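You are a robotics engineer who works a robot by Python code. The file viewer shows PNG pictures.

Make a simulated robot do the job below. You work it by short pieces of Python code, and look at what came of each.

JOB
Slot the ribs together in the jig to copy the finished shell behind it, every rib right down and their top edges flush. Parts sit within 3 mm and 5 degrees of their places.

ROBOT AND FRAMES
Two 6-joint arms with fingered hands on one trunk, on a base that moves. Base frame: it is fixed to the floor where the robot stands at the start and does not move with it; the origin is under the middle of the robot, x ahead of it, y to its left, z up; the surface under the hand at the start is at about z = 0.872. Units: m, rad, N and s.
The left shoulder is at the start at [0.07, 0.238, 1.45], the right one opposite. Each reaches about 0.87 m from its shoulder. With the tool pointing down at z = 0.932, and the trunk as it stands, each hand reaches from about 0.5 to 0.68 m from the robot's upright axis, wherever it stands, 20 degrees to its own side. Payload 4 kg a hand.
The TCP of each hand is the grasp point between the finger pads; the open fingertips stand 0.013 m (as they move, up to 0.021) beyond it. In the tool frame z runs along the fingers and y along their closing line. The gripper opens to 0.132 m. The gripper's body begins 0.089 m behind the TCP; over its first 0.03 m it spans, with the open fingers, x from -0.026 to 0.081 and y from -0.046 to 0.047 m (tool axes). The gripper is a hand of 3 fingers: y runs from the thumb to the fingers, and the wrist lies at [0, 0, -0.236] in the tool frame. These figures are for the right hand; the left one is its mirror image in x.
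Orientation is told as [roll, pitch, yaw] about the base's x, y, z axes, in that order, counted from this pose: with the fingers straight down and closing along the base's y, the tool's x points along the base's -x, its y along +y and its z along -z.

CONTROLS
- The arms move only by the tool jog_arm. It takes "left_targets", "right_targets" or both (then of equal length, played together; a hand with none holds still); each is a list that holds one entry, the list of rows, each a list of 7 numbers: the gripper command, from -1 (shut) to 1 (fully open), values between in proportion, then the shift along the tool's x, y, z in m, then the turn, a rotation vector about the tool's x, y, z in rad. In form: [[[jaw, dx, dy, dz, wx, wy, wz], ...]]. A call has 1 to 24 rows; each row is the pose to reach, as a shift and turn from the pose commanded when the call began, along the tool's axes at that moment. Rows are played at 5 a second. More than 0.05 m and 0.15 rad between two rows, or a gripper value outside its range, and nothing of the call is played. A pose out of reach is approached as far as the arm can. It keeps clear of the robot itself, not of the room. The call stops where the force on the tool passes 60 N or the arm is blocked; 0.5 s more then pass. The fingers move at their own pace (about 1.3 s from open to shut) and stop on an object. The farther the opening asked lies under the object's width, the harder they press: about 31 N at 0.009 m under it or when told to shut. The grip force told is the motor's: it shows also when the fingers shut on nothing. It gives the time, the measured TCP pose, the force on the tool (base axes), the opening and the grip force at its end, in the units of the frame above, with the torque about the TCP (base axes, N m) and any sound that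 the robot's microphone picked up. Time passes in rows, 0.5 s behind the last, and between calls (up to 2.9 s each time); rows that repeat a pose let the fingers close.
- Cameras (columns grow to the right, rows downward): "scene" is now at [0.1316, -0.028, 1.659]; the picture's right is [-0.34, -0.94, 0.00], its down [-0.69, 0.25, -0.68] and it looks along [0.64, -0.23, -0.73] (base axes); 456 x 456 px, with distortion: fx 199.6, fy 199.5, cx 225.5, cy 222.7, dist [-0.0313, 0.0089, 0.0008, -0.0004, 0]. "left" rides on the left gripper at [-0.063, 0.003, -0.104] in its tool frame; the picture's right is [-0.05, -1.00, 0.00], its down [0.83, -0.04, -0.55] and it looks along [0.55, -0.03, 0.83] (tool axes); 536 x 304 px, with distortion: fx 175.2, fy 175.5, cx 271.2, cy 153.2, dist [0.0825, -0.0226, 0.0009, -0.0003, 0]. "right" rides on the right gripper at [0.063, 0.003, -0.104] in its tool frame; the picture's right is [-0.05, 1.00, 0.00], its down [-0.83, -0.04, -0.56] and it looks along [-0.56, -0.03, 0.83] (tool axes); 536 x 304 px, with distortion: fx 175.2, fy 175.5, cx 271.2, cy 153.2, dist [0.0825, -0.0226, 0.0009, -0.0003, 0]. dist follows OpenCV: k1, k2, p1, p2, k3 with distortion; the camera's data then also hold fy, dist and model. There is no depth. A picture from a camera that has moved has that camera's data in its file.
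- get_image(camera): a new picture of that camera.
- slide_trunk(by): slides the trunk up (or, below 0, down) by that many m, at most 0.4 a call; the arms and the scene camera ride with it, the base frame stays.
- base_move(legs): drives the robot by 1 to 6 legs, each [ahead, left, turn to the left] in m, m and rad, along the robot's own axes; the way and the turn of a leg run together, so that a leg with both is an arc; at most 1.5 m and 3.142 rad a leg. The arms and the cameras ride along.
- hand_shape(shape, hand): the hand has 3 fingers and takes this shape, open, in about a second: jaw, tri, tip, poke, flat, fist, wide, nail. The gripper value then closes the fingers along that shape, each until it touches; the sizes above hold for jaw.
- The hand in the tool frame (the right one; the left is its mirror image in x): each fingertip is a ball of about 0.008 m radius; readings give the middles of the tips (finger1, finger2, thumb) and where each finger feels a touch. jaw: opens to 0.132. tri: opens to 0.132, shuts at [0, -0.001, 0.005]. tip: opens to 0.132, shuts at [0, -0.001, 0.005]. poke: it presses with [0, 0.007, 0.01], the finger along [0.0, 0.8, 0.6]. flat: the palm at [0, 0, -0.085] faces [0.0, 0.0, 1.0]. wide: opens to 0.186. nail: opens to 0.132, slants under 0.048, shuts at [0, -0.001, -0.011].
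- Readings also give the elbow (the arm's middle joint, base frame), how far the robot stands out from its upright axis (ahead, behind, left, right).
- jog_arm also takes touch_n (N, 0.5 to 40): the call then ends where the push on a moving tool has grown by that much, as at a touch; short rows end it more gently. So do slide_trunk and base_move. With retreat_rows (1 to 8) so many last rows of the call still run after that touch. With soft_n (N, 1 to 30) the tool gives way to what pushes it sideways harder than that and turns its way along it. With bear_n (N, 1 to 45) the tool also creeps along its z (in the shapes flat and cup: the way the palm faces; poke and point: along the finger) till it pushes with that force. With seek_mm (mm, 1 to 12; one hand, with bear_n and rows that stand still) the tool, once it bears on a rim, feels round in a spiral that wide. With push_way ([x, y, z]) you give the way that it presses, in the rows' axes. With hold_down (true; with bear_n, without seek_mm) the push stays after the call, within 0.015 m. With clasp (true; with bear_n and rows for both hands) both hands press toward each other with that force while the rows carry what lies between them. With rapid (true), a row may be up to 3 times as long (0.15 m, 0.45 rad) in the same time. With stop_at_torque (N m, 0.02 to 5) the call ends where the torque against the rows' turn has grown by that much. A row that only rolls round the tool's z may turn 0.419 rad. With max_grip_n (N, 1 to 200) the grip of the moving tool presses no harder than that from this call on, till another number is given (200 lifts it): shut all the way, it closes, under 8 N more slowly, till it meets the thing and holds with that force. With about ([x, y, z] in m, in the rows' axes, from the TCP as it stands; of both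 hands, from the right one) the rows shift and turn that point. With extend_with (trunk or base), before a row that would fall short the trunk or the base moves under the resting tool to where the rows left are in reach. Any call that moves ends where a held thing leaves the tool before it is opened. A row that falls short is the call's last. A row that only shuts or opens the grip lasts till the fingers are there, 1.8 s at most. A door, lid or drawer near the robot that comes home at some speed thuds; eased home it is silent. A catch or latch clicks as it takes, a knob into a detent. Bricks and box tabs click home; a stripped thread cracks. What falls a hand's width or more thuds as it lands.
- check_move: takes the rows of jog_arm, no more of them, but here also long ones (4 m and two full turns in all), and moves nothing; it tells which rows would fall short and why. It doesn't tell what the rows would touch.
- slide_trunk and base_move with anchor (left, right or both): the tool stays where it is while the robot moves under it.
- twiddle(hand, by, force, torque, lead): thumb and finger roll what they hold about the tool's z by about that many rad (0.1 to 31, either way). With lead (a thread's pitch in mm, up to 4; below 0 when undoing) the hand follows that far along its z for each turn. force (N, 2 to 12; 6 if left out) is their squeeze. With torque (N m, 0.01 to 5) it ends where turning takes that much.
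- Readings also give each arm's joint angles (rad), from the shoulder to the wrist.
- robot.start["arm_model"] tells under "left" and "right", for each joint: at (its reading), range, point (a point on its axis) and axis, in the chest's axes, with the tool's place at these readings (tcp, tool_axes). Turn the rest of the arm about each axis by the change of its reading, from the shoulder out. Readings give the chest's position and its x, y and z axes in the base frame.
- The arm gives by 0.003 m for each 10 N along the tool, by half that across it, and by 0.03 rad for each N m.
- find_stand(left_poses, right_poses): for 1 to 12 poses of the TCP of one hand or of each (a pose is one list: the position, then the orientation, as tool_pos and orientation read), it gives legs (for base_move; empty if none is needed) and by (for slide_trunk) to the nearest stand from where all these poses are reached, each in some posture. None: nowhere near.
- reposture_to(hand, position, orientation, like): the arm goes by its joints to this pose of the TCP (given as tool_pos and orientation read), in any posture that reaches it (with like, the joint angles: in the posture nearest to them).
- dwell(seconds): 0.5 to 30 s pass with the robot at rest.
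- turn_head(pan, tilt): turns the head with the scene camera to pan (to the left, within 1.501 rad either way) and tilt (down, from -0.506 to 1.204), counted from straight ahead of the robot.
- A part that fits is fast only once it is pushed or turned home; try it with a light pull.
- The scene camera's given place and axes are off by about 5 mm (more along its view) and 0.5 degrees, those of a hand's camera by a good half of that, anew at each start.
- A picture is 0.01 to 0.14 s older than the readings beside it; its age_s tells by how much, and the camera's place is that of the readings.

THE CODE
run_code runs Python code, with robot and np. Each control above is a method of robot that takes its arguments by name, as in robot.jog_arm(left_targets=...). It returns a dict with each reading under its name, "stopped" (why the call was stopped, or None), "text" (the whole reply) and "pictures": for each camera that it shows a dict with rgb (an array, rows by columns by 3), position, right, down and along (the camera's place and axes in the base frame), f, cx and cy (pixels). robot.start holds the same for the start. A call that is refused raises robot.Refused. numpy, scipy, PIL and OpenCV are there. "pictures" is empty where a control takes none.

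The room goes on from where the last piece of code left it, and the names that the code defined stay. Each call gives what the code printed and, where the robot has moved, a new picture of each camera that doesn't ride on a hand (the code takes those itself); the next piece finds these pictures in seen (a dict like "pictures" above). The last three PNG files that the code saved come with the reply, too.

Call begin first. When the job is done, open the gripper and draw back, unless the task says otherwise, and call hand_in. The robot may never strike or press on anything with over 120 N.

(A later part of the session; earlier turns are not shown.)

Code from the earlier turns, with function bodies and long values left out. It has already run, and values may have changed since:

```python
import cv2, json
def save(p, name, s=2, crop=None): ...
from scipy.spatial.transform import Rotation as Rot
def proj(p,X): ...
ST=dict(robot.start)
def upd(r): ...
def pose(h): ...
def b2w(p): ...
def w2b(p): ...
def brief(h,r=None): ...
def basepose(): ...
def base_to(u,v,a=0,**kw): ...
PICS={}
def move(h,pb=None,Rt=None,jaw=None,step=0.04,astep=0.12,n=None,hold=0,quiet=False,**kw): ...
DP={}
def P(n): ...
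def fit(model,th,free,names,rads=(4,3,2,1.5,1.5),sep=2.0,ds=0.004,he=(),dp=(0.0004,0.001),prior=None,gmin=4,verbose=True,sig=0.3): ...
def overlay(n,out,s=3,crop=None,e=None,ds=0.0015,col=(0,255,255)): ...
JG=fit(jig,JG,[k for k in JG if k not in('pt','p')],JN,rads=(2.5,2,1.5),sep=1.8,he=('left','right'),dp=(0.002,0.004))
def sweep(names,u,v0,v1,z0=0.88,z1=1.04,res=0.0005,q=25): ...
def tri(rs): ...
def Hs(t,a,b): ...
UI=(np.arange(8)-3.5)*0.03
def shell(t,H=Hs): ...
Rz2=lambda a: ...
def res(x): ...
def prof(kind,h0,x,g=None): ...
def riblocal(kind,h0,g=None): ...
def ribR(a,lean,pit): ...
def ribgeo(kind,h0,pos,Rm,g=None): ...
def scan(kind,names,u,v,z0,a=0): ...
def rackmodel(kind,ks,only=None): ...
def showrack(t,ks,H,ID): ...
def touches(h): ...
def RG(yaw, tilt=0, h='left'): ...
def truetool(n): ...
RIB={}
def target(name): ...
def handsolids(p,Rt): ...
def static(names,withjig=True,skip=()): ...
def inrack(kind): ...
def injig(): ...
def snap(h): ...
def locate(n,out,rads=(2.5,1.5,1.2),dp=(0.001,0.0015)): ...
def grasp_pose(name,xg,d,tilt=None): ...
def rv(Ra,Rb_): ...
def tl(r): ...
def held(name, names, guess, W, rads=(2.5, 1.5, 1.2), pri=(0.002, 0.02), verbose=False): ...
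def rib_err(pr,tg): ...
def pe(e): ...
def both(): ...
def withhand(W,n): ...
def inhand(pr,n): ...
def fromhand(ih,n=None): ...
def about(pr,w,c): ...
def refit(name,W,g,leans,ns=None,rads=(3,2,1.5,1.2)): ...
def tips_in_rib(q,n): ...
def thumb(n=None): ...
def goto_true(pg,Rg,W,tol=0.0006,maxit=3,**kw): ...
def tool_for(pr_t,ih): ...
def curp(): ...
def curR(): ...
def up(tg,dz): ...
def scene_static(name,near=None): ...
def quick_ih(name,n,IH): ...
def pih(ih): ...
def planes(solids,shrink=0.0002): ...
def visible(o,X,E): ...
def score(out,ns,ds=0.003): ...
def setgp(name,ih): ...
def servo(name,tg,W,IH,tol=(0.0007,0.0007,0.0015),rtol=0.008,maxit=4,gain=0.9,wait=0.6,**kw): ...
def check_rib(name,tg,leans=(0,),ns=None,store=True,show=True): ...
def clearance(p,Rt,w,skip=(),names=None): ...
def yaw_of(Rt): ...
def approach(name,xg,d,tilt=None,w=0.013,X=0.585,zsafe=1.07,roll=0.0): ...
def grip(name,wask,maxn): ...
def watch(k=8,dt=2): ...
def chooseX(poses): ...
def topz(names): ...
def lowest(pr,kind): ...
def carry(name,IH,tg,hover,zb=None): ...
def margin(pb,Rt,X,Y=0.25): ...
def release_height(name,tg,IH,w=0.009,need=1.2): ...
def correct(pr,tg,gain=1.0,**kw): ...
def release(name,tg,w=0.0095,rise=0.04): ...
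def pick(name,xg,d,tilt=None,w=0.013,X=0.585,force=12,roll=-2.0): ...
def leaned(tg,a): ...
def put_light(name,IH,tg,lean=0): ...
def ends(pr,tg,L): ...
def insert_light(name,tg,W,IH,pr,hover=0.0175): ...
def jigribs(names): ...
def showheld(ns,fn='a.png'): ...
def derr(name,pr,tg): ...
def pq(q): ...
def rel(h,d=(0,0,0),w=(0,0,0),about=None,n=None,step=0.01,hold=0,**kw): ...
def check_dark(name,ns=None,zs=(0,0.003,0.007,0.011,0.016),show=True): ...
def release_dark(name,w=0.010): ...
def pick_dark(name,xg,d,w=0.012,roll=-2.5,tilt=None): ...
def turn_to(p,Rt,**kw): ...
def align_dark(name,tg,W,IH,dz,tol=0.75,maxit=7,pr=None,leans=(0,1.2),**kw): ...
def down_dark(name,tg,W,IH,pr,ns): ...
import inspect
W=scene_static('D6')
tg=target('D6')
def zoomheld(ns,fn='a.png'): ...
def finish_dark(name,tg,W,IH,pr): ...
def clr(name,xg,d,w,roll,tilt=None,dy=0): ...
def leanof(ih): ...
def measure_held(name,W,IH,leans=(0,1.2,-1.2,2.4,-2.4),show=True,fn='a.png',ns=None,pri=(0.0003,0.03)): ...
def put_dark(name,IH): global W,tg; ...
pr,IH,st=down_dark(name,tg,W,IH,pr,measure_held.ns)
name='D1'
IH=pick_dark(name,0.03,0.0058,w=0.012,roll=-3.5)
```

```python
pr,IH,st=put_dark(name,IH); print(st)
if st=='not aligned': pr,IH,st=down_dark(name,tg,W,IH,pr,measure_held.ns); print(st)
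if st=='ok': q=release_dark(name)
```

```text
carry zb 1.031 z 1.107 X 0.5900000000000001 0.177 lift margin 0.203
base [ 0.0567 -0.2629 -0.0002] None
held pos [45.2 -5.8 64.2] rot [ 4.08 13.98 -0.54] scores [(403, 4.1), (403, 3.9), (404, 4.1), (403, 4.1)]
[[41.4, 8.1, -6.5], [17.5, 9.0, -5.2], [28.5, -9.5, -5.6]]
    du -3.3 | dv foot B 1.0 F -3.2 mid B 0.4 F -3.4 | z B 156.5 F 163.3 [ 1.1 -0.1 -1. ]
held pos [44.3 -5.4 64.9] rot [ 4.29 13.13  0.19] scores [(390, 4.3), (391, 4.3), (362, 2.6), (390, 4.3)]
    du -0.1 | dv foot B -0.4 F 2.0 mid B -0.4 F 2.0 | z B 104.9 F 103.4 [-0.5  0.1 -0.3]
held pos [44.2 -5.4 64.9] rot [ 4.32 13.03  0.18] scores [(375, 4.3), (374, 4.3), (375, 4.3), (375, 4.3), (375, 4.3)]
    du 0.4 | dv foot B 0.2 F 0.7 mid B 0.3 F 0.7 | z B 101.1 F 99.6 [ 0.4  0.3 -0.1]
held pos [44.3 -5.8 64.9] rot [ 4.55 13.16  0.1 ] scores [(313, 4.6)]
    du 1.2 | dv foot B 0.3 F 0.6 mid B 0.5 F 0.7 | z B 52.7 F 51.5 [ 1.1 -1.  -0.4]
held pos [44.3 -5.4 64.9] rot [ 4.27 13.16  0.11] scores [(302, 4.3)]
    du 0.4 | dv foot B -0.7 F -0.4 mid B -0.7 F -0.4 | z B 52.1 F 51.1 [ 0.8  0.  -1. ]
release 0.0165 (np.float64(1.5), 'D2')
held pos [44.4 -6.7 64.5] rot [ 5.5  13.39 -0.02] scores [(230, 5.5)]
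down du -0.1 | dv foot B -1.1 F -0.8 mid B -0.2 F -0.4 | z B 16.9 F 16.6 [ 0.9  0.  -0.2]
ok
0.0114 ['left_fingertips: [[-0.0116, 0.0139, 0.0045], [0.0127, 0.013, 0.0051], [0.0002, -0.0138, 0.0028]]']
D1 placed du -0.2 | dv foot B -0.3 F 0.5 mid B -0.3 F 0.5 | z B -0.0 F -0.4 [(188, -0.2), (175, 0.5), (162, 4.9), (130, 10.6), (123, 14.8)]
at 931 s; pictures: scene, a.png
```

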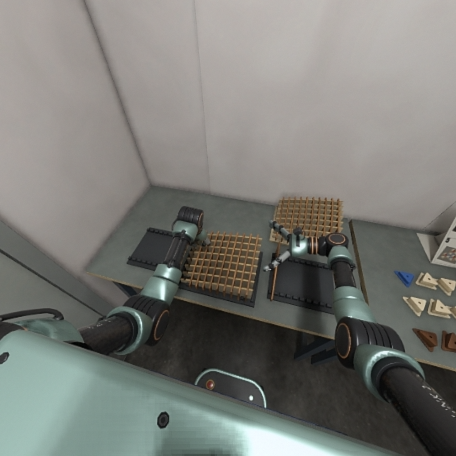

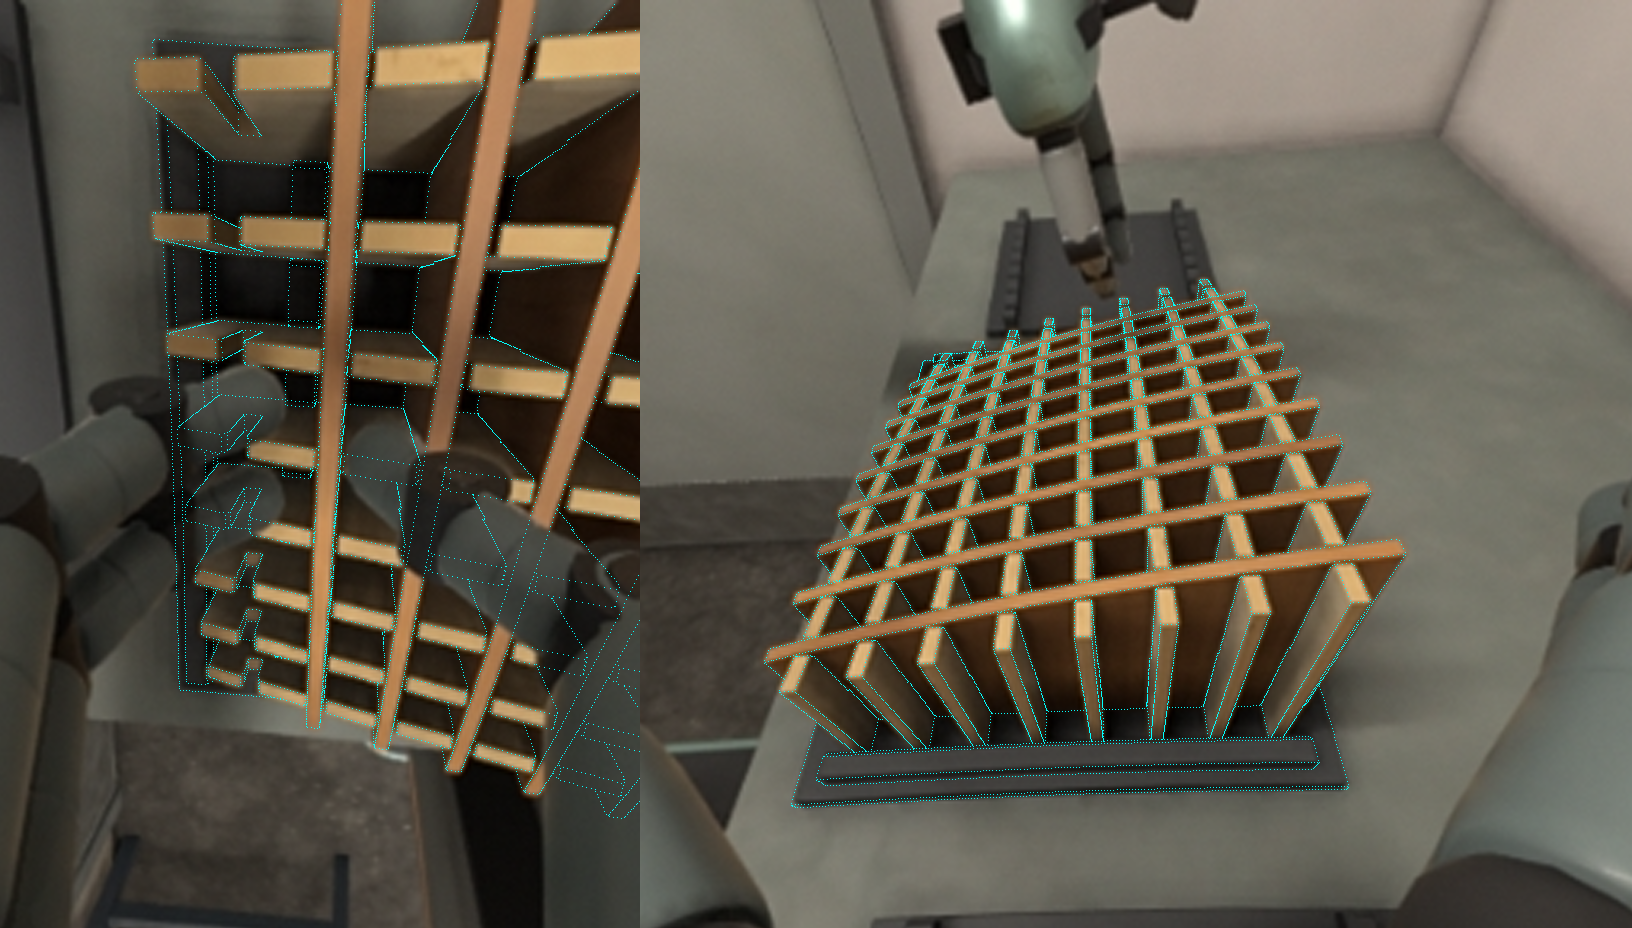

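```python
name='D0'; IH=pick_dark(name,0.03,0.0055,w=0.012,roll=-3.5)
```

```text
X 0.5800000000000001 0.185
grasp [ 0.6743 -0.3514  0.9366] clear (np.float64(34.2), 'L5')
base [ 0.093  -0.6032  0.0018] None
loc Lx455 n=613 med=0.20 inl=0.82 true-read mm [-0.4  0.3 -0.6] mrad [-2.   0.3 -1.4]
   err [ 1.9  0.3 -1.3] [-0.17  0.05 -0.14]
loc Lx456 n=606 med=0.22 inl=0.81 true-read mm [-0.4  0.6 -0.8] mrad [-2.6  0.8 -1.2]
   err [-1.5  0.3  0.3] [0.35 0.2  0.34]
loc Lx457 n=609 med=0.21 inl=0.81 true-read mm [-0.4  0.6 -0.8] mrad [-2.6  0.8 -1.2]
l t=940 p=[ 0.6751 -0.3531  0.9376] rpy=[  3.5  -13.35  -0.47] F=[0.2 0.3 0.4] T=[ 0.05  0.01 -0.02] w=0.0134 g=0.0 
['left_fingertips: [[-0.0114, 0.0135, 0.0051], [0.0122, 0.0139, 0.0053], [0.0, -0.0152, 0.0037]]']
loc Lx458 n=411 med=0.22 inl=0.76 true-read mm [-0.8  0.9 -2.1] mrad [1.3 2.3 0.7]
   err [-0.  -0.7 -1. ] [ 0.07 -0.12 -0.18]
loc Lx459 n=395 med=0.17 inl=0.84 true-read mm [-1.1 -1.2 -0.2] mrad [2.  2.1 1.6]
   err [0.4 0.1 1.5] [ 0.11 -0.19 -0.13]
l t=942 p=[ 0.6757 -0.3501  0.938 ] rpy=[  3.5  -13.35  -0.47] F=[ 1.1 -0.7 -0.3] T=[-0.    0.01 -0.03] w=0.0047 g=12.2 
['left_fingertips: [[-0.012, 0.0089, 0.0054], [0.0119, 0.009, 0.0037], [-0.0001, -0.0101, 0.0029]]', 'left_touch: [[-0.0122, 0.0029, 0.0032], [0.0126, 0.0038, 0.0044], [0.0001, -0.0029, 0.0038]]']
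loc Lx460 n=383 med=0.25 inl=0.76 true-read mm [-1.  -1.5  0.2] mrad [3.2 2.1 3.1]
held pos [43.5 -4.  59.4] rot [ 4.   13.06  0.42] scores [(302, 4.0)]
closed d=[0.53 0.14 0.26] mm  rot=[-0.37 -0.18 -0.19] deg GP [0.03   0.0001 0.0633] [[41.7, 9.0, -4.3], [18.0, 9.0, -2.5], [29.8, -10.1, -3.1]]
l t=944 p=[ 0.6751 -0.3502  0.9596] rpy=[  3.5  -13.41  -0.47] F=[ 0.5 -0.1 -1. ] T=[-0.   -0.03  0.  ] w=0.0046 g=11.7 
held pos [42.7 -4.  59. ] rot [ 4.15 12.53  0.79] scores [(335, 4.2), (337, 4.1), (335, 4.2), (336, 4.2)]
lifted d=[ 1.3   0.07 22.38] mm  rot=[-0.63 -0.84 -0.68] deg [[41.5, 9.2, -5.2], [17.8, 9.1, -3.2], [29.8, -10.0, -4.0]]
at 944 s; pictures: scene, a.png
```

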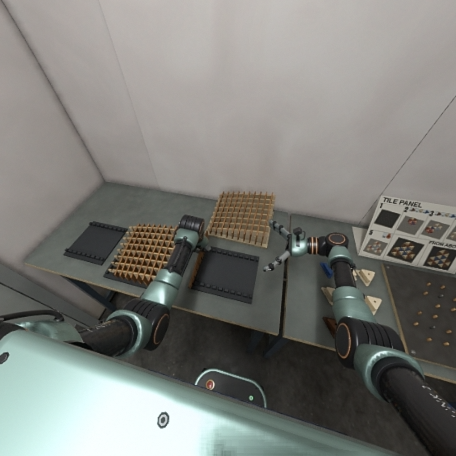

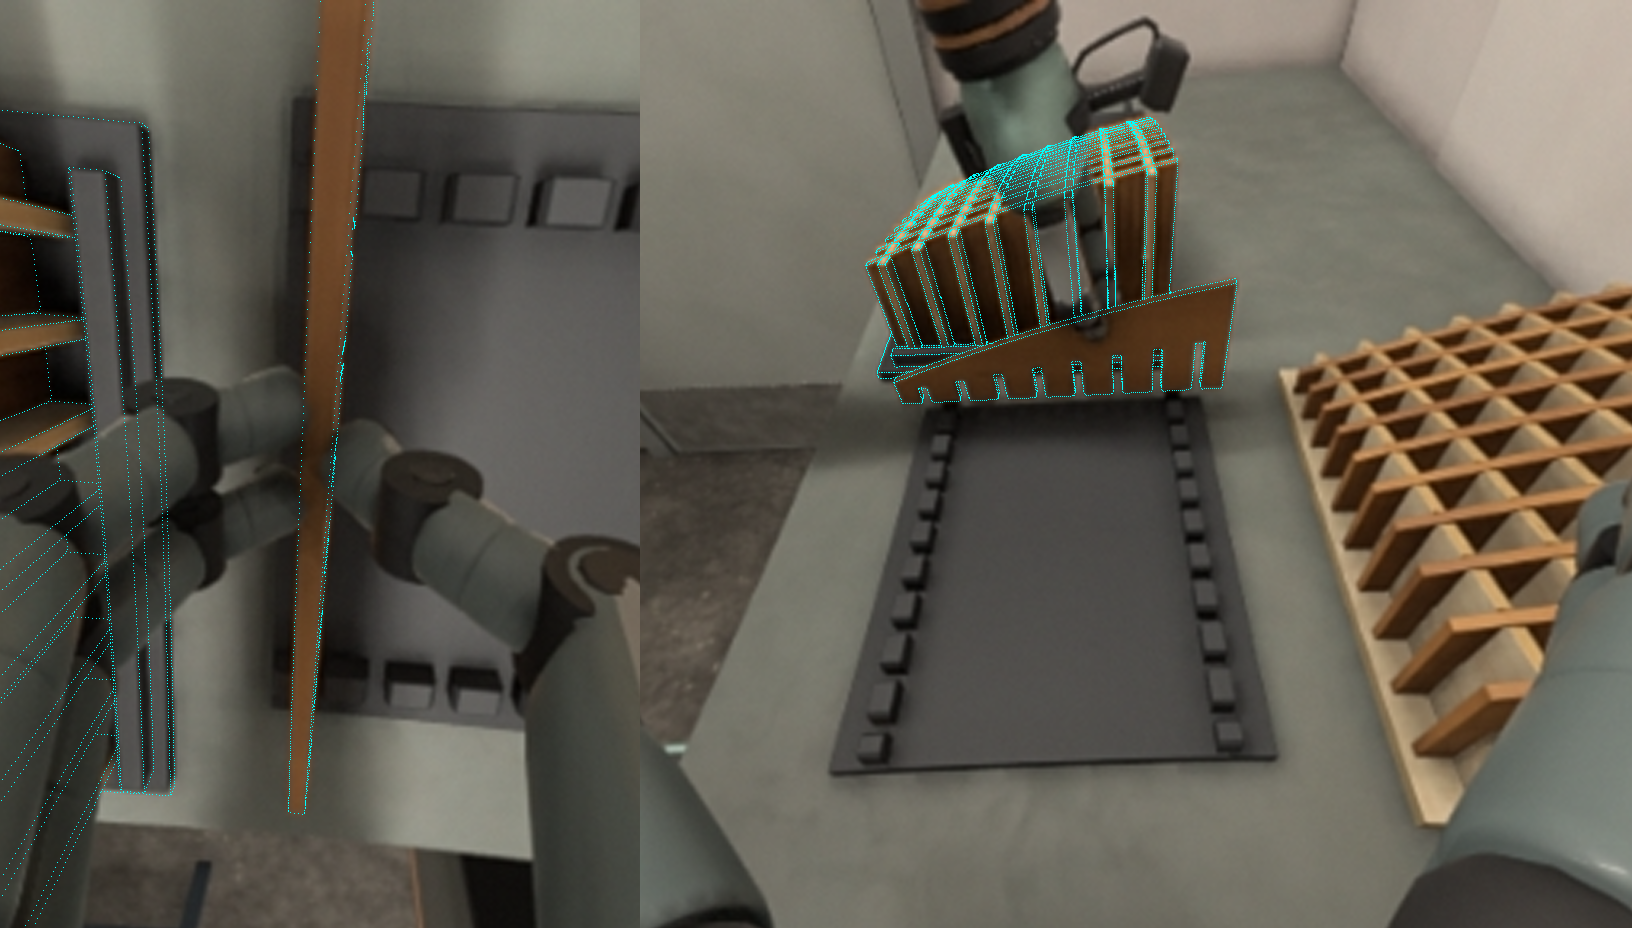

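```python
pr,IH,st=put_dark(name,IH); print(st)
if st=='not aligned': pr,IH,st=down_dark(name,tg,W,IH,pr,measure_held.ns); print(st)
if st=='ok': q=release_dark(name)
```

```text
carry zb 1.031 z 1.1 X 0.5800000000000001 0.185 lift margin 0.209
base [ 0.0676 -0.2276 -0.0022] None
held pos [42.9 -4.2 59.4] rot [ 4.12 12.58  0.55] scores [(380, 4.1), (380, 4.1), (381, 4.1), (380, 4.1)]
[[41.7, 9.2, -4.7], [18.3, 8.7, -3.5], [29.8, -9.9, -3.5]]
    du -0.7 | dv foot B 3.1 F 2.0 mid B 3.0 F 2.0 | z B 158.6 F 160.1 [-0.1 -0.2 -0.8]
held pos [43.2 -4.  59.1] rot [ 3.95 12.74  0.54] scores [(357, 4.1), (357, 3.9), (357, 4.1), (357, 4.1)]
    du 0.3 | dv foot B 1.0 F 0.1 mid B 0.7 F -0.0 | z B 96.9 F 97.5 [-0.3 -0.3 -1. ]
held pos [43.2 -4.  59. ] rot [ 3.93 12.78  0.51] scores [(361, 3.9), (358, 3.7), (363, 3.9), (361, 3.9)]
    du -0.2 | dv foot B 0.0 F 0.7 mid B 0.1 F 0.8 | z B 92.9 F 93.5 [ 0.3 -0.7 -0.9]
held pos [43.2 -4.1 59.1] rot [ 3.37 12.81 -0.08] scores [(360, 3.4), (360, 3.4), (359, 3.4), (359, 3.5)]
    du 0.3 | dv foot B 0.8 F -0.9 mid B 0.4 F -1.0 | z B 91.2 F 90.2 [-0.6 -1.2 -1.3]
held pos [43.2 -4.  59.3] rot [ 3.08 12.75 -0.37] scores [(360, 3.1), (359, 3.0), (361, 3.1), (360, 3.1)]
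    du 0.0 | dv foot B 0.3 F -2.6 mid B 0.2 F -2.6 | z B 90.5 F 90.6 [ 0.7  0.4 -0.8]
held pos [43.2 -4.  59.4] rot [ 3.09 12.76 -0.37] scores [(362, 3.1), (363, 3.0), (363, 3.1), (362, 3.1)]
    du -0.1 | dv foot B 1.2 F 1.0 mid B 1.0 F 0.9 | z B 91.3 F 90.8 [ 0.1  0.2 -0.7]
held pos [43.1 -3.9 59.3] rot [ 2.98 12.7  -0.36] scores [(371, 3.0), (372, 3.0), (371, 3.0), (371, 3.1)]
    du 0.6 | dv foot B 0.8 F 0.7 mid B 0.6 F 0.6 | z B 90.6 F 90.1 [ 0.5  1.3 -0.5]
not aligned
    du 0.6 | dv foot B 0.8 F 0.7 mid B 0.6 F 0.6 | z B 90.6 F 90.1 [ 0.5  1.3 -0.5]
held pos [43.2 -3.8 59.2] rot [ 2.9  12.69 -0.39] scores [(366, 2.9), (366, 2.9), (364, 2.9), (365, 2.9), (365, 3.0)]
    du 0.3 | dv foot B -0.1 F -0.3 mid B -0.1 F -0.3 | z B 90.2 F 89.4 [-0.5  0.2 -0.5]
held pos [43.  -3.7 59.4] rot [ 2.74 12.68 -0.56] scores [(304, 2.7)]
    du 0.0 | dv foot B 0.4 F -0.6 mid B 0.3 F -0.6 | z B 48.0 F 46.9 [ 0.6  1.3 -0.9]
release 0.0145 (np.float64(1.8), 'D1')
held pos [42.6 -3.3 59.5] rot [ 2.56 12.37 -0.36] scores [(251, 2.5), (251, 2.5), (251, 2.6), (251, 2.6), (252, 2.6)]
down du 0.0 | dv foot B 0.2 F -0.0 mid B -0.1 F -0.1 | z B 16.1 F 13.8 [ 0.3  0.6 -0.4]
ok
0.01 ['left_fingertips: [[-0.0121, 0.0134, 0.0048], [0.0126, 0.0121, 0.0046], [0.0001, -0.0137, 0.0042]]']
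D0 placed du -0.3 | dv foot B 0.1 F 0.3 mid B 0.1 F 0.3 | z B -0.4 F -0.3 [(206, -0.5), (212, -0.4), (192, 4.6), (139, 9.5), (120, 15.4)]
at 968 s; pictures: scene, a.png
```

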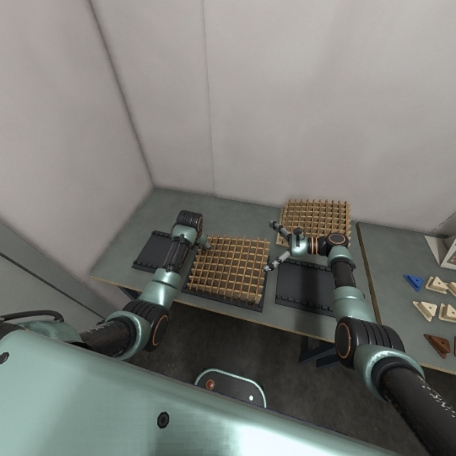

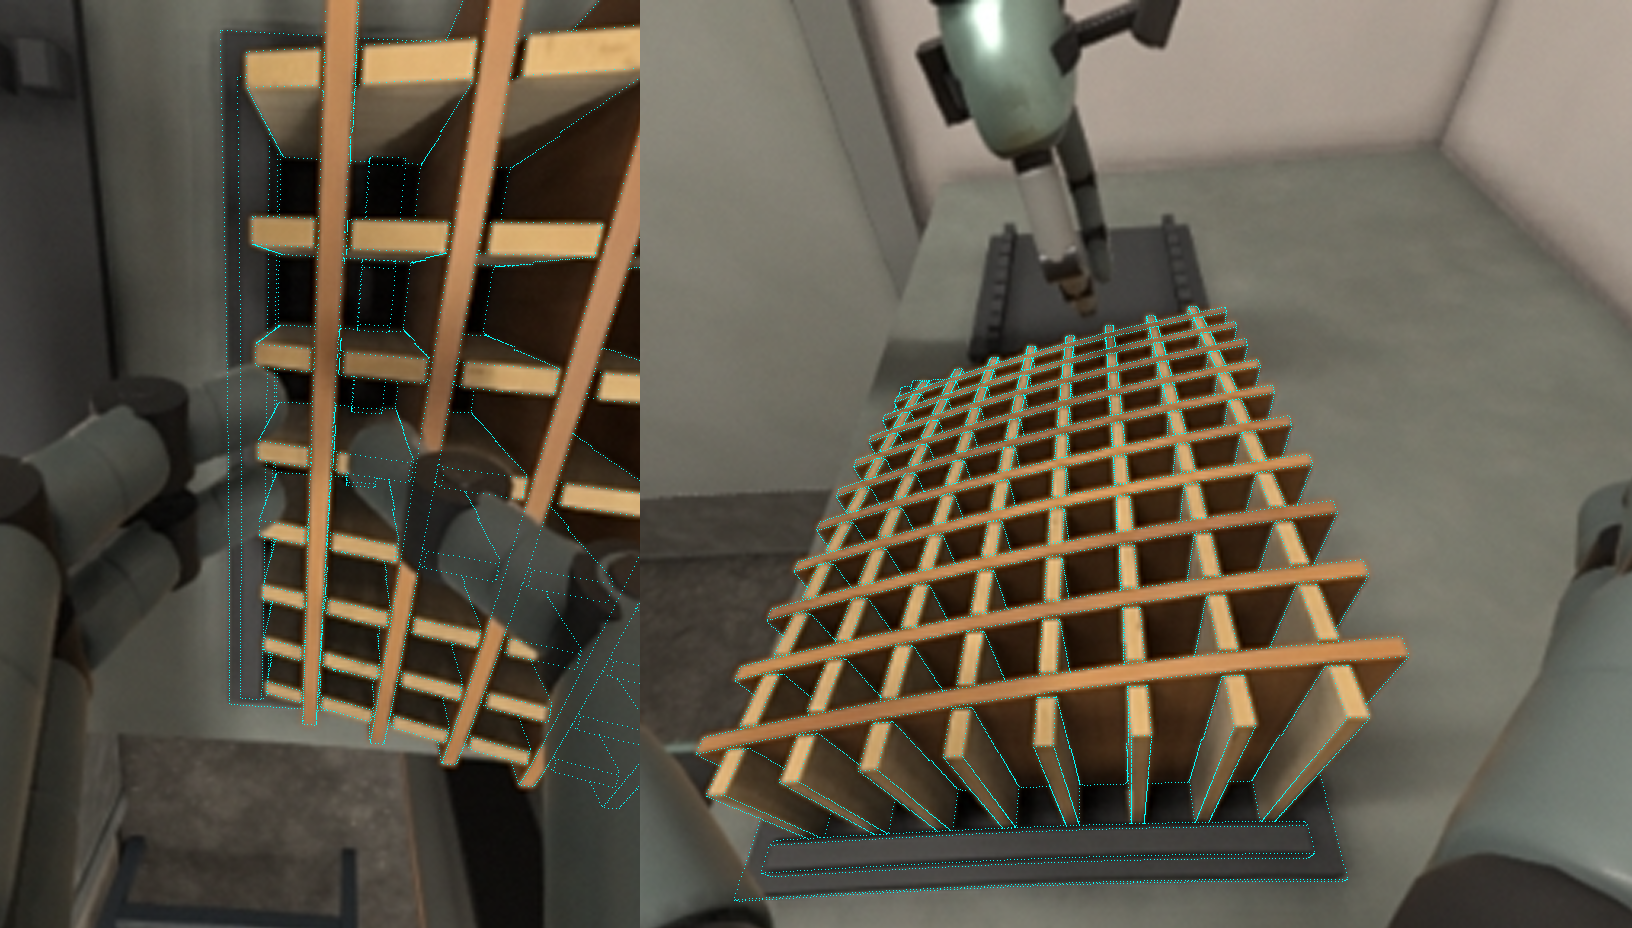

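```python
print(JG)
SV=list(both())
p=curp(); r=move('left',[p[0],p[1],1.09],step=0.02,quiet=True); brief('left'); SV+=[snap('left')]
print(SV, basepose())
```

```text
{'u': np.float64(0.6165629938151544), 'v': np.float64(-0.11321801857544316), 'z': np.float64(0.8725561245253185), 'a': np.float64(-0.004364266434650642), 'pu': np.float64(0.13484239180070193), 'pv': np.float64(0.1757908480498192), 'pt': 0.006, 'gap': np.float64(0.006721085423060877), 'h': np.float64(0.013922216395381512), 'cw': np.float64(0.0023075559433545557), 'ch': np.float64(0.0019342045600656593), 'p': 0.03, 'eu': np.float64(0.12094081788906992), 'cv': np.float64(0.11994283419287219), 'ct': np.float64(0.011404379071368006), 'ri': np.float64(0.15595465197592373), 'ro': np.float64(0.16832597145190303), 'rh': np.float64(0.011977503625120673), 'rcw': np.float64(0.002380458627330819), 'rch': np.float64(0.0037402473189143554), 'ru': np.float64(0.12022247738370784)}
l t=970 p=[0.6464 0.022  1.0902] rpy=[  2.92 -12.95  -0.81] F=[-0.  -0.6 -0.6] T=[ 0.03  0.01 -0.01] w=0.0141 g=0.0 
['Lx486', 'Rx487', 'Lx488'] [ 0.0676 -0.2272 -0.0022]
at 970 s; pictures: scene
```

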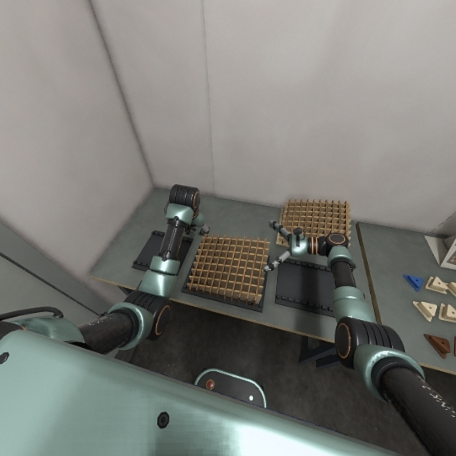

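```python
r=rel('left',jaw=1,hold=2,quiet=True); SV+=[snap('left')]
base_to(0.0676,-0.363,0); upd(robot.dwell(seconds=0.6)); SV+=both()
base_to(0.0,-0.363,0); upd(robot.dwell(seconds=0.6)); SV+=both()
base_to(0.0,-0.50,0); upd(robot.dwell(seconds=0.6)); SV+=both()
base_to(0.0676,-0.62,0); upd(robot.dwell(seconds=0.6)); SV+=both()
print(SV)
save(np.vstack([np.hstack([PICS[n]['rgb'] for n in SV[4:6]]),np.hstack([PICS[n]['rgb'] for n in SV[6:8]]),np.hstack([PICS[n]['rgb'] for n in SV[10:12]])]),'a.png',1.6)
```

```text
base [ 0.0681 -0.3638 -0.0002] None
base [ 0.0013 -0.365  -0.0002] None
base [ 0.0007 -0.4968  0.0008] None
base [ 0.0656 -0.6221 -0.0102] None
['Lx486', 'Rx487', 'Lx488', 'Lx489', 'Lx490', 'Rx491', 'Lx492', 'Rx493', 'Lx494', 'Rx495', 'Lx496', 'Rx497']
at 982 s; pictures: scene, a.png
```

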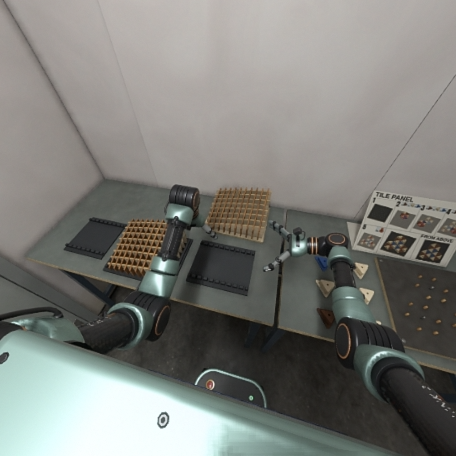

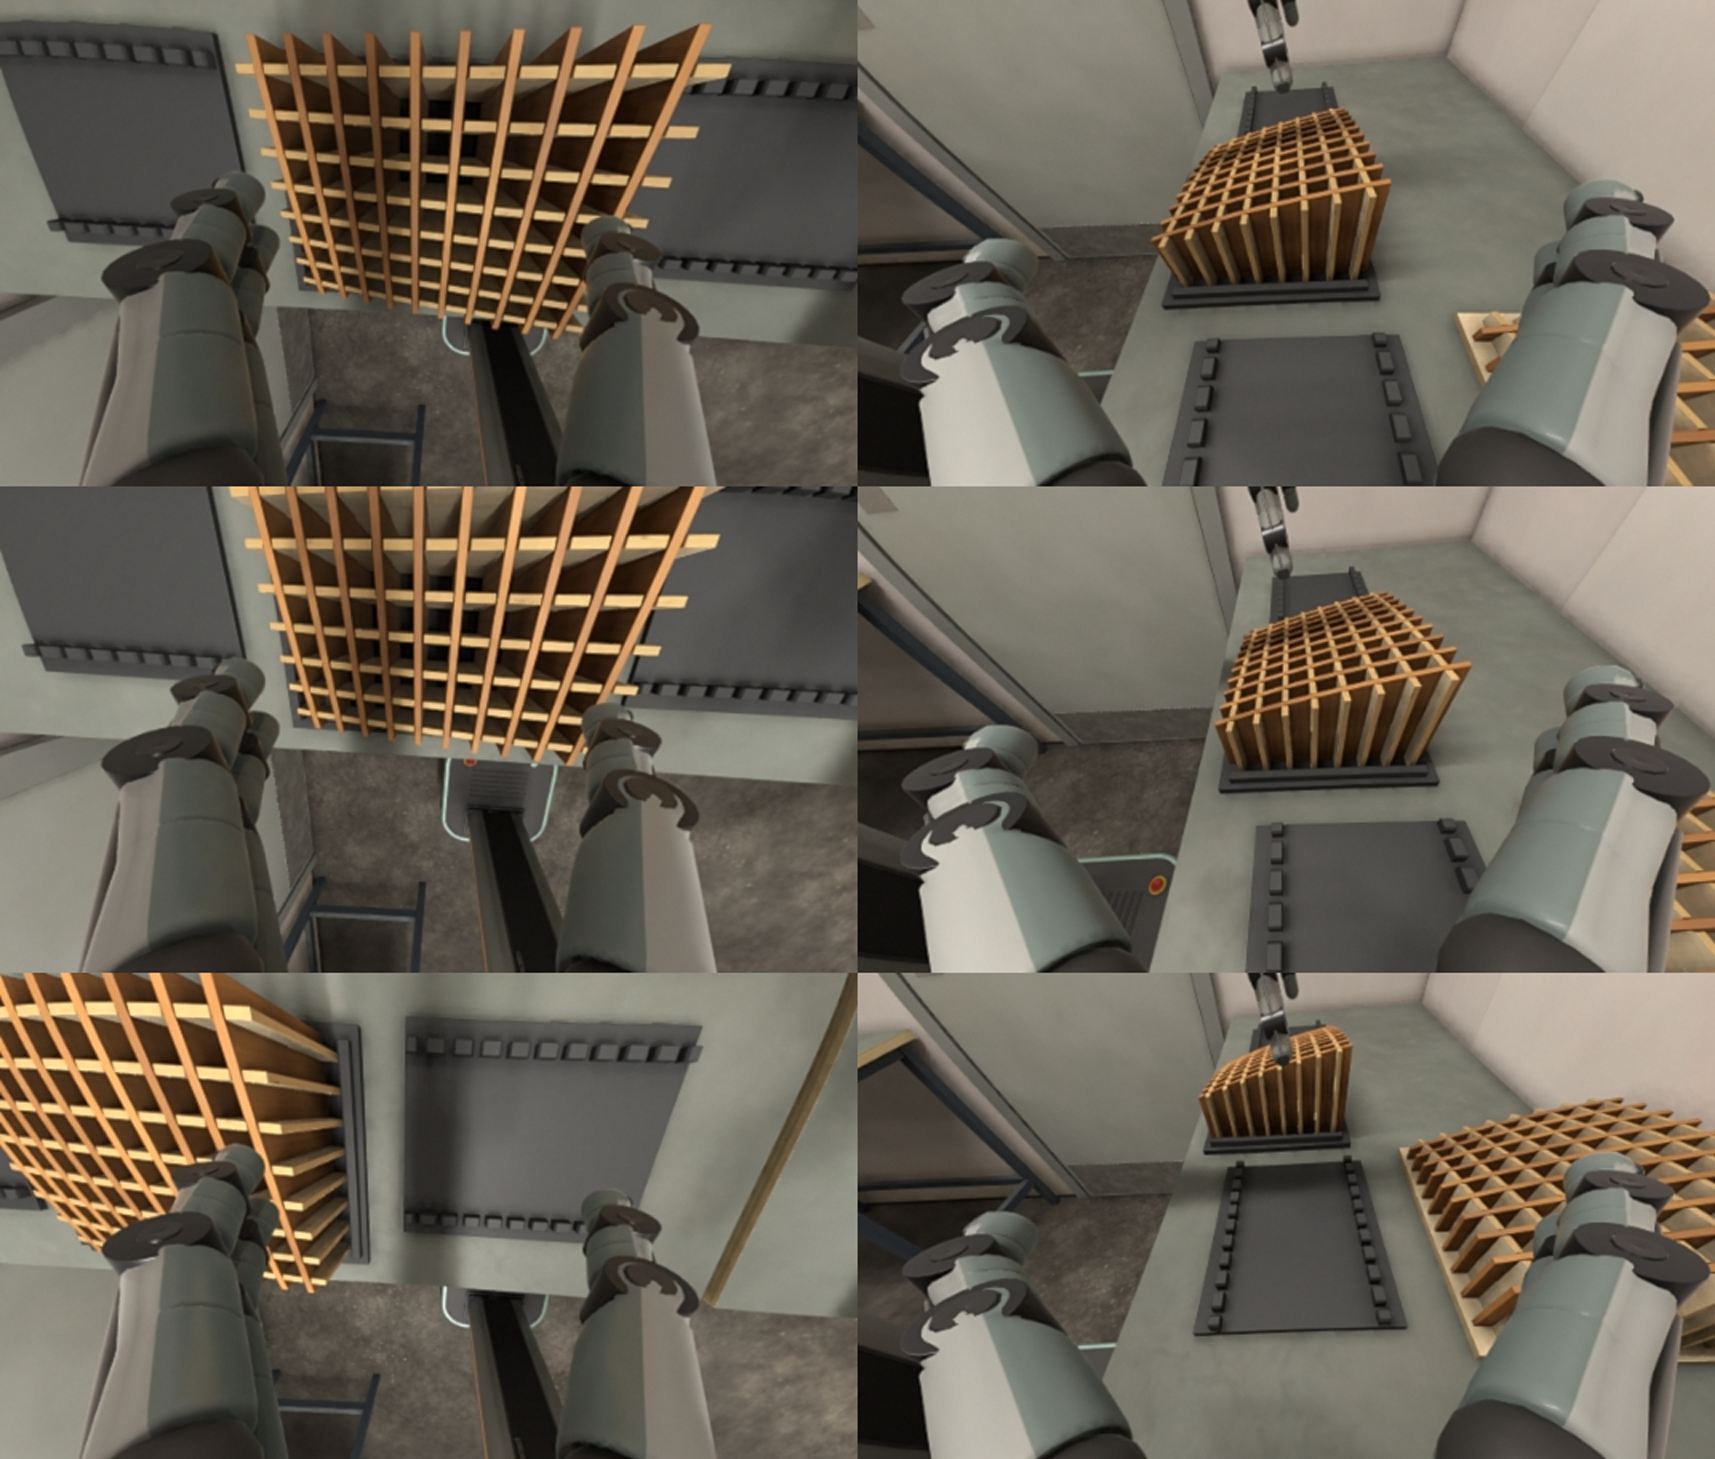

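```python
names=[f'L{i}' for i in range(8)]+[f'D{i}' for i in range(10)]
WA=static(names)
for n in SV: locate(n,WA,rads=(4,3,2,1.5,1.2),dp=(0.002,0.003))
m=jigribs(names); t0={k+n:0. for n in names for k in'uvzalp'}
pri={k:(0.004 if k[0] in'uvz' else 0.03) for k in t0}
t=fit(m,t0,list(t0),SV,rads=(2,1.5,1.2),sep=1.5,ds=0.004,dp=(0.002,0.003),prior=pri)
for n in names:
    print(n,'duvz mm',[round(t[k+n]*1e3,1) for k in'uvz'],'deg',[round(np.degrees(t[k+n]),2) for k in'alp'],'sd z',round(fit.info['sd']['z'+n]*1e3,2))
```

```text
loc Lx486 n=1201 med=0.23 inl=0.83 true-read mm [-0.7  0.1 -0.2] mrad [ 0.8 -0.2 -1.1]
loc Rx487 n=2063 med=0.16 inl=0.92 true-read mm [-0.3  2.4  0.9] mrad [-2.7 -1.4 -1. ]
loc Lx488 n=1622 med=0.18 inl=0.91 true-read mm [-0.1 -0.3 -0.7] mrad [ 0.5  2.3 -2. ]
loc Lx489 n=1529 med=0.19 inl=0.91 true-read mm [-0.1 -0.4 -0.7] mrad [ 0.3  2.3 -2. ]
loc Lx490 n=1303 med=0.18 inl=0.92 true-read mm [ 0.3 -0.8 -0.9] mrad [2.1 2.6 1.6]
loc Rx491 n=1574 med=0.17 inl=0.92 true-read mm [-0.4  1.8  2.7] mrad [-1.8 -1.4 -1.4]
loc Lx492 n=1247 med=0.17 inl=0.90 true-read mm [-0.4  0.2  0.2] mrad [-1.1  1.5 -4.3]
loc Rx493 n=1704 med=0.18 inl=0.90 true-read mm [1.4 1.  0.9] mrad [-0.7 -2.7 -2.5]
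loc Lx494 n=1140 med=0.19 inl=0.85 true-read mm [-1.9  0.1 -0.3] mrad [-1.2  3.2  1.5]
loc Rx495 n=976 med=0.14 inl=0.89 true-read mm [-0.8  0.6  0.7] mrad [ 1.2 -2.3  1.9]
loc Lx496 n=1194 med=0.21 inl=0.89 true-read mm [-2.1  0.3 -0.1] mrad [-1.1  3.1  0.3]
loc Rx497 n=586 med=0.17 inl=0.88 true-read mm [-0.2  0.9  0.3] mrad [-0.2 -0.5  0.4]
it0 n=20097 med|e|=0.143 inl=0.88
it1 n=19872 med|e|=0.138 inl=0.90
it2 n=19318 med|e|=0.134 inl=0.93
L0 duvz mm [np.float64(-0.2), np.float64(-0.4), np.float64(0.5)] deg [np.float64(-0.08), np.float64(-0.44), np.float64(0.15)] sd z 0.38
L1 duvz mm [np.float64(-0.1), np.float64(-0.6), np.float64(0.6)] deg [np.float64(-0.0), np.float64(-0.3), np.float64(0.17)] sd z 0.28
L2 duvz mm [np.float64(-0.0), np.float64(-0.6), np.float64(0.6)] deg [np.float64(0.06), np.float64(-0.16), np.float64(0.11)] sd z 0.24
L3 duvz mm [np.float64(0.0), np.float64(-0.7), np.float64(0.5)] deg [np.float64(0.07), np.float64(-0.01), np.float64(0.13)] sd z 0.23
L4 duvz mm [np.float64(-0.0), np.float64(-0.8), np.float64(0.6)] deg [np.float64(0.05), np.float64(-0.05), np.float64(0.11)] sd z 0.21
L5 duvz mm [np.float64(0.0), np.float64(-0.7), np.float64(0.6)] deg [np.float64(0.08), np.float64(0.04), np.float64(0.09)] sd z 0.21
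L6 duvz mm [np.float64(-0.1), np.float64(-0.6), np.float64(0.4)] deg [np.float64(0.09), np.float64(-0.04), np.float64(0.13)] sd z 0.22
L7 duvz mm [np.float64(-0.1), np.float64(-0.4), np.float64(0.4)] deg [np.float64(0.15), np.float64(-0.0), np.float64(0.18)] sd z 0.22
D0 duvz mm [np.float64(-0.3), np.float64(-0.2), np.float64(0.1)] deg [np.float64(0.07), np.float64(0.33), np.float64(-0.01)] sd z 0.27
D1 duvz mm [np.float64(0.1), np.float64(-0.1), np.float64(0.5)] deg [np.float64(-0.02), np.float64(0.31), np.float64(-0.03)] sd z 0.24
D2 duvz mm [np.float64(-0.3), np.float64(-0.1), np.float64(0.5)] deg [np.float64(0.05), np.float64(0.19), np.float64(-0.02)] sd z 0.21
D3 duvz mm [np.float64(-0.2), np.float64(-0.1), np.float64(0.3)] deg [np.float64(0.07), np.float64(0.24), np.float64(-0.01)] sd z 0.21
D4 duvz mm [np.float64(-0.0), np.float64(-0.1), np.float64(0.4)] deg [np.float64(0.13), np.float64(0.22), np.float64(-0.0)] sd z 0.19
D5 duvz mm [np.float64(0.2), np.float64(-2.5), np.float64(0.5)] deg [np.float64(-0.38), np.float64(-1.16), np.float64(0.03)] sd z 0.18
D6 duvz mm [np.float64(-0.0), np.float64(-0.4), np.float64(0.6)] deg [np.float64(-0.04), np.float64(0.17), np.float64(0.0)] sd z 0.17
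D7 duvz mm [np.float64(0.0), np.float64(-0.2), np.float64(0.2)] deg [np.float64(-0.06), np.float64(0.11), np.float64(0.01)] sd z 0.17
D8 duvz mm [np.float64(0.0), np.float64(-0.8), np.float64(0.2)] deg [np.float64(-0.05), np.float64(0.04), np.float64(0.02)] sd z 0.18
D9 duvz mm [np.float64(0.0), np.float64(-0.5), np.float64(0.0)] deg [np.float64(-0.05), np.float64(0.1), np.float64(0.02)] sd z 0.18
at 982 s; pictures: none, as the robot has not moved
```

```python
base_to(0.0676,-0.70,0); upd(robot.dwell(seconds=0.6)); n1=snap('right'); n2=snap('scene')
base_to(0.0676,-0.80,0); upd(robot.dwell(seconds=0.6)); n3=snap('right'); n4=snap('scene')
S0_,V0_=static(names,withjig=False); c0=np.array([JG['u'],JG['v'],JG['z']])
def ms(t):
    Q=Rot.from_euler('z',t['a']).as_matrix(); o=np.array([t['u'],t['v'],t['z']])
    return (S0_-c0)@Q.T+o,[(v-c0)@Q.T+o for v in V0_]
best=[]
for du in(-0.008,0,0.008):
  for dv in(-0.008,0,0.008):
    for n in(n1,n3): DP.pop(n,None)
    t=fit(ms,dict(u=0.955+du,v=-0.485+dv,z=0.874,a=0.),list('uvza'),[n1,n3,'Rx497'],rads=(5,4,3,2,1.5),sep=1.5,ds=0.006,dp=None,verbose=False)
    best.append((fit.info['inl'],fit.info['med'],t))
best.sort(key=lambda x:-x[0]); print([(round(b[0],2),round(b[1],2)) for b in best],best[0][2])
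g=ms(best[0][2])
save(np.hstack([overlay(n3,g,3,crop=(270,40,536,260)),overlay(n4,g,6,crop=(150,155,270,265))]),'a.png',1)
```

```text
base [ 0.07   -0.6993  0.0028] None
base [ 0.0679 -0.8004  0.0128] None
[(np.float64(0.8), np.float64(0.25)), (np.float64(0.8), np.float64(0.25)), (np.float64(0.8), np.float64(0.25)), (np.float64(0.8), np.float64(0.24)), (np.float64(0.8), np.float64(0.25)), (np.float64(0.8), np.float64(0.25)), (np.float64(0.44), np.float64(0.59)), (np.float64(0.4), np.float64(0.64)), (np.float64(0.37), np.float64(0.68))] {'u': np.float64(0.9532618431424801), 'v': np.float64(-0.48240718244302655), 'z': np.float64(0.8727363627528304), 'a': np.float64(-0.03339927114397586)}
at 987 s; pictures: scene, a.png
```

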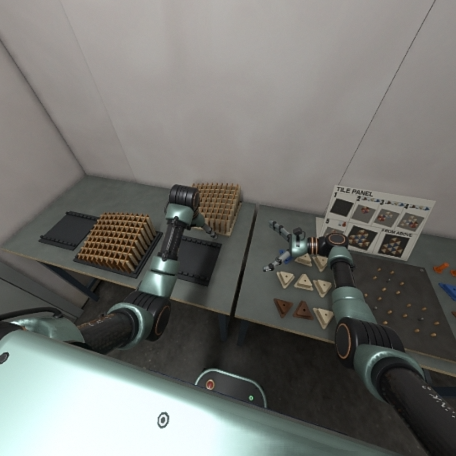

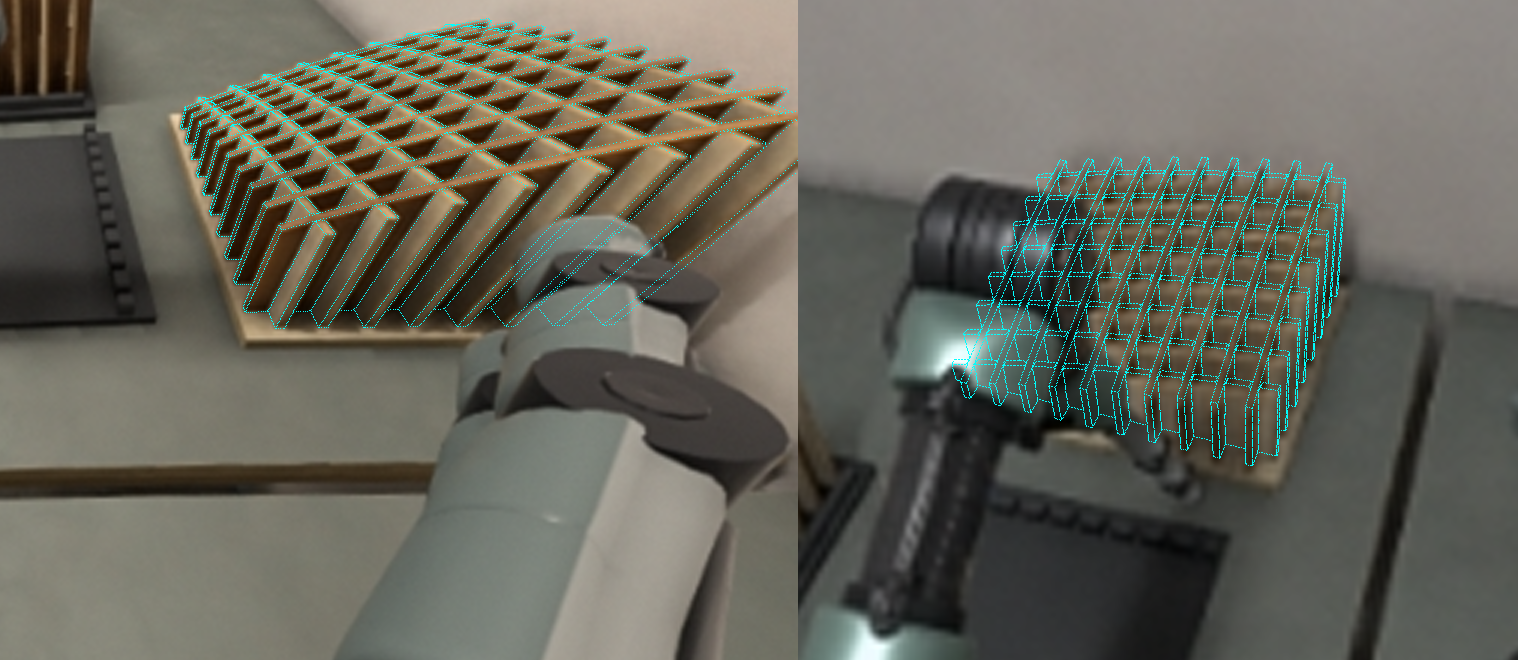

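```python
from scipy.optimize import least_squares
for n,uv in(('Lx490',(200,250)),('Lx490',(263,254)),('Lx492',(200,245)),('Lx496',(235,252))):
    p=P(n); s=least_squares(lambda x:(proj(p,b2w(np.array([[x[0],x[1],0.]])))[0]-uv),[-0.5,-0.3]); print(n,uv,np.round(s.x,2))
print(ST['stands out'] if 'stands out' in ST else [k for k in ST if 'stand' in k], basepose())
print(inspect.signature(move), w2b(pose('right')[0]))
```

```text
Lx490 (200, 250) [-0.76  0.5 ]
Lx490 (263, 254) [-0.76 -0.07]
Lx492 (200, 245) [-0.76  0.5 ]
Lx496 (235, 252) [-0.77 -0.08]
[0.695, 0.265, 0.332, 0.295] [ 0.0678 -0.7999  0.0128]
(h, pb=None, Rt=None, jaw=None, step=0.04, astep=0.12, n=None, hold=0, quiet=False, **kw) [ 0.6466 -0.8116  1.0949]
at 987 s; pictures: none, as the robot has not moved
```

```python
p=curp(); r=move('left',[p[0],p[1],1.14],step=0.02,quiet=True)
base_to(-0.16,-0.80,0); base_to(-0.16,-0.50,0); upd(robot.dwell(seconds=2)); brief('left'); brief('right')
nf=both(); nsn=snap('scene')
for n in nf[1:]: locate(n,WA,rads=(4,3,2,1.5,1.2),dp=(0.002,0.003))
save(np.hstack([cv2.resize(PICS[nsn]['rgb'][140:300,60:340],None,fx=4,fy=4,interpolation=cv2.INTER_CUBIC),overlay(nf[1],WA,4,crop=(300,20,480,180))]),'a.png',1)
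```

```text
base [-0.1628 -0.7997 -0.0112] None
base [-0.1646 -0.5004  0.0068] None
l t=996 p=[ 0.4176 -0.2504  1.139 ] rpy=[  2.92 -13.01  -0.64] F=[-0.3 -0.1 -0.4] T=[-0.04  0.02  0.02] w=0.1319 g=0.0 
r t=996 p=[ 0.421  -0.514   1.0954] rpy=[ -0.11  74.08 -90.08] F=[-0.4  0.4 -0.9] T=[0.01 0.01 0.01] w=0.1858 g=0.0 
loc Rx503 n=1251 med=0.19 inl=0.86 true-read mm [-1.   2.4 -0.7] mrad [-1.  -3.  -4.1]
at 996 s; pictures: scene, a.png
```

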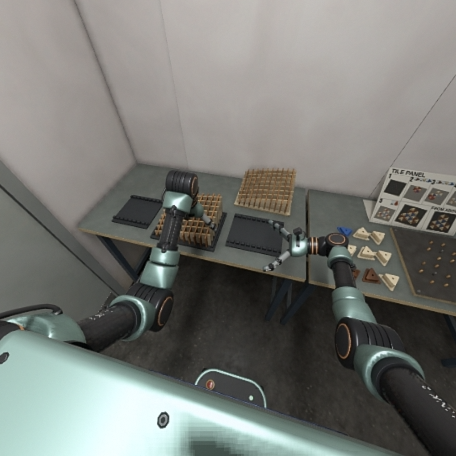

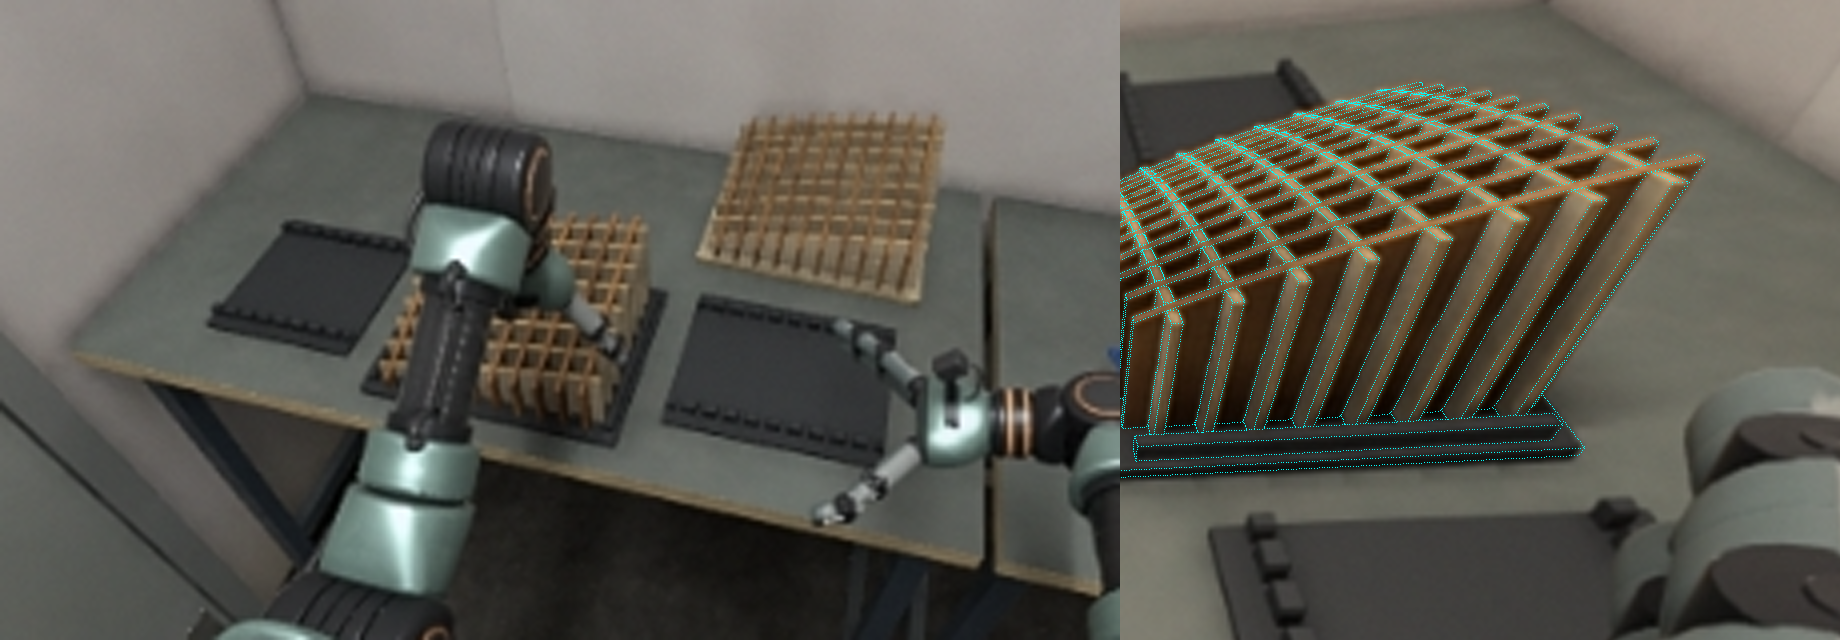

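Request:
hand_in()

```text
Handed in.
```

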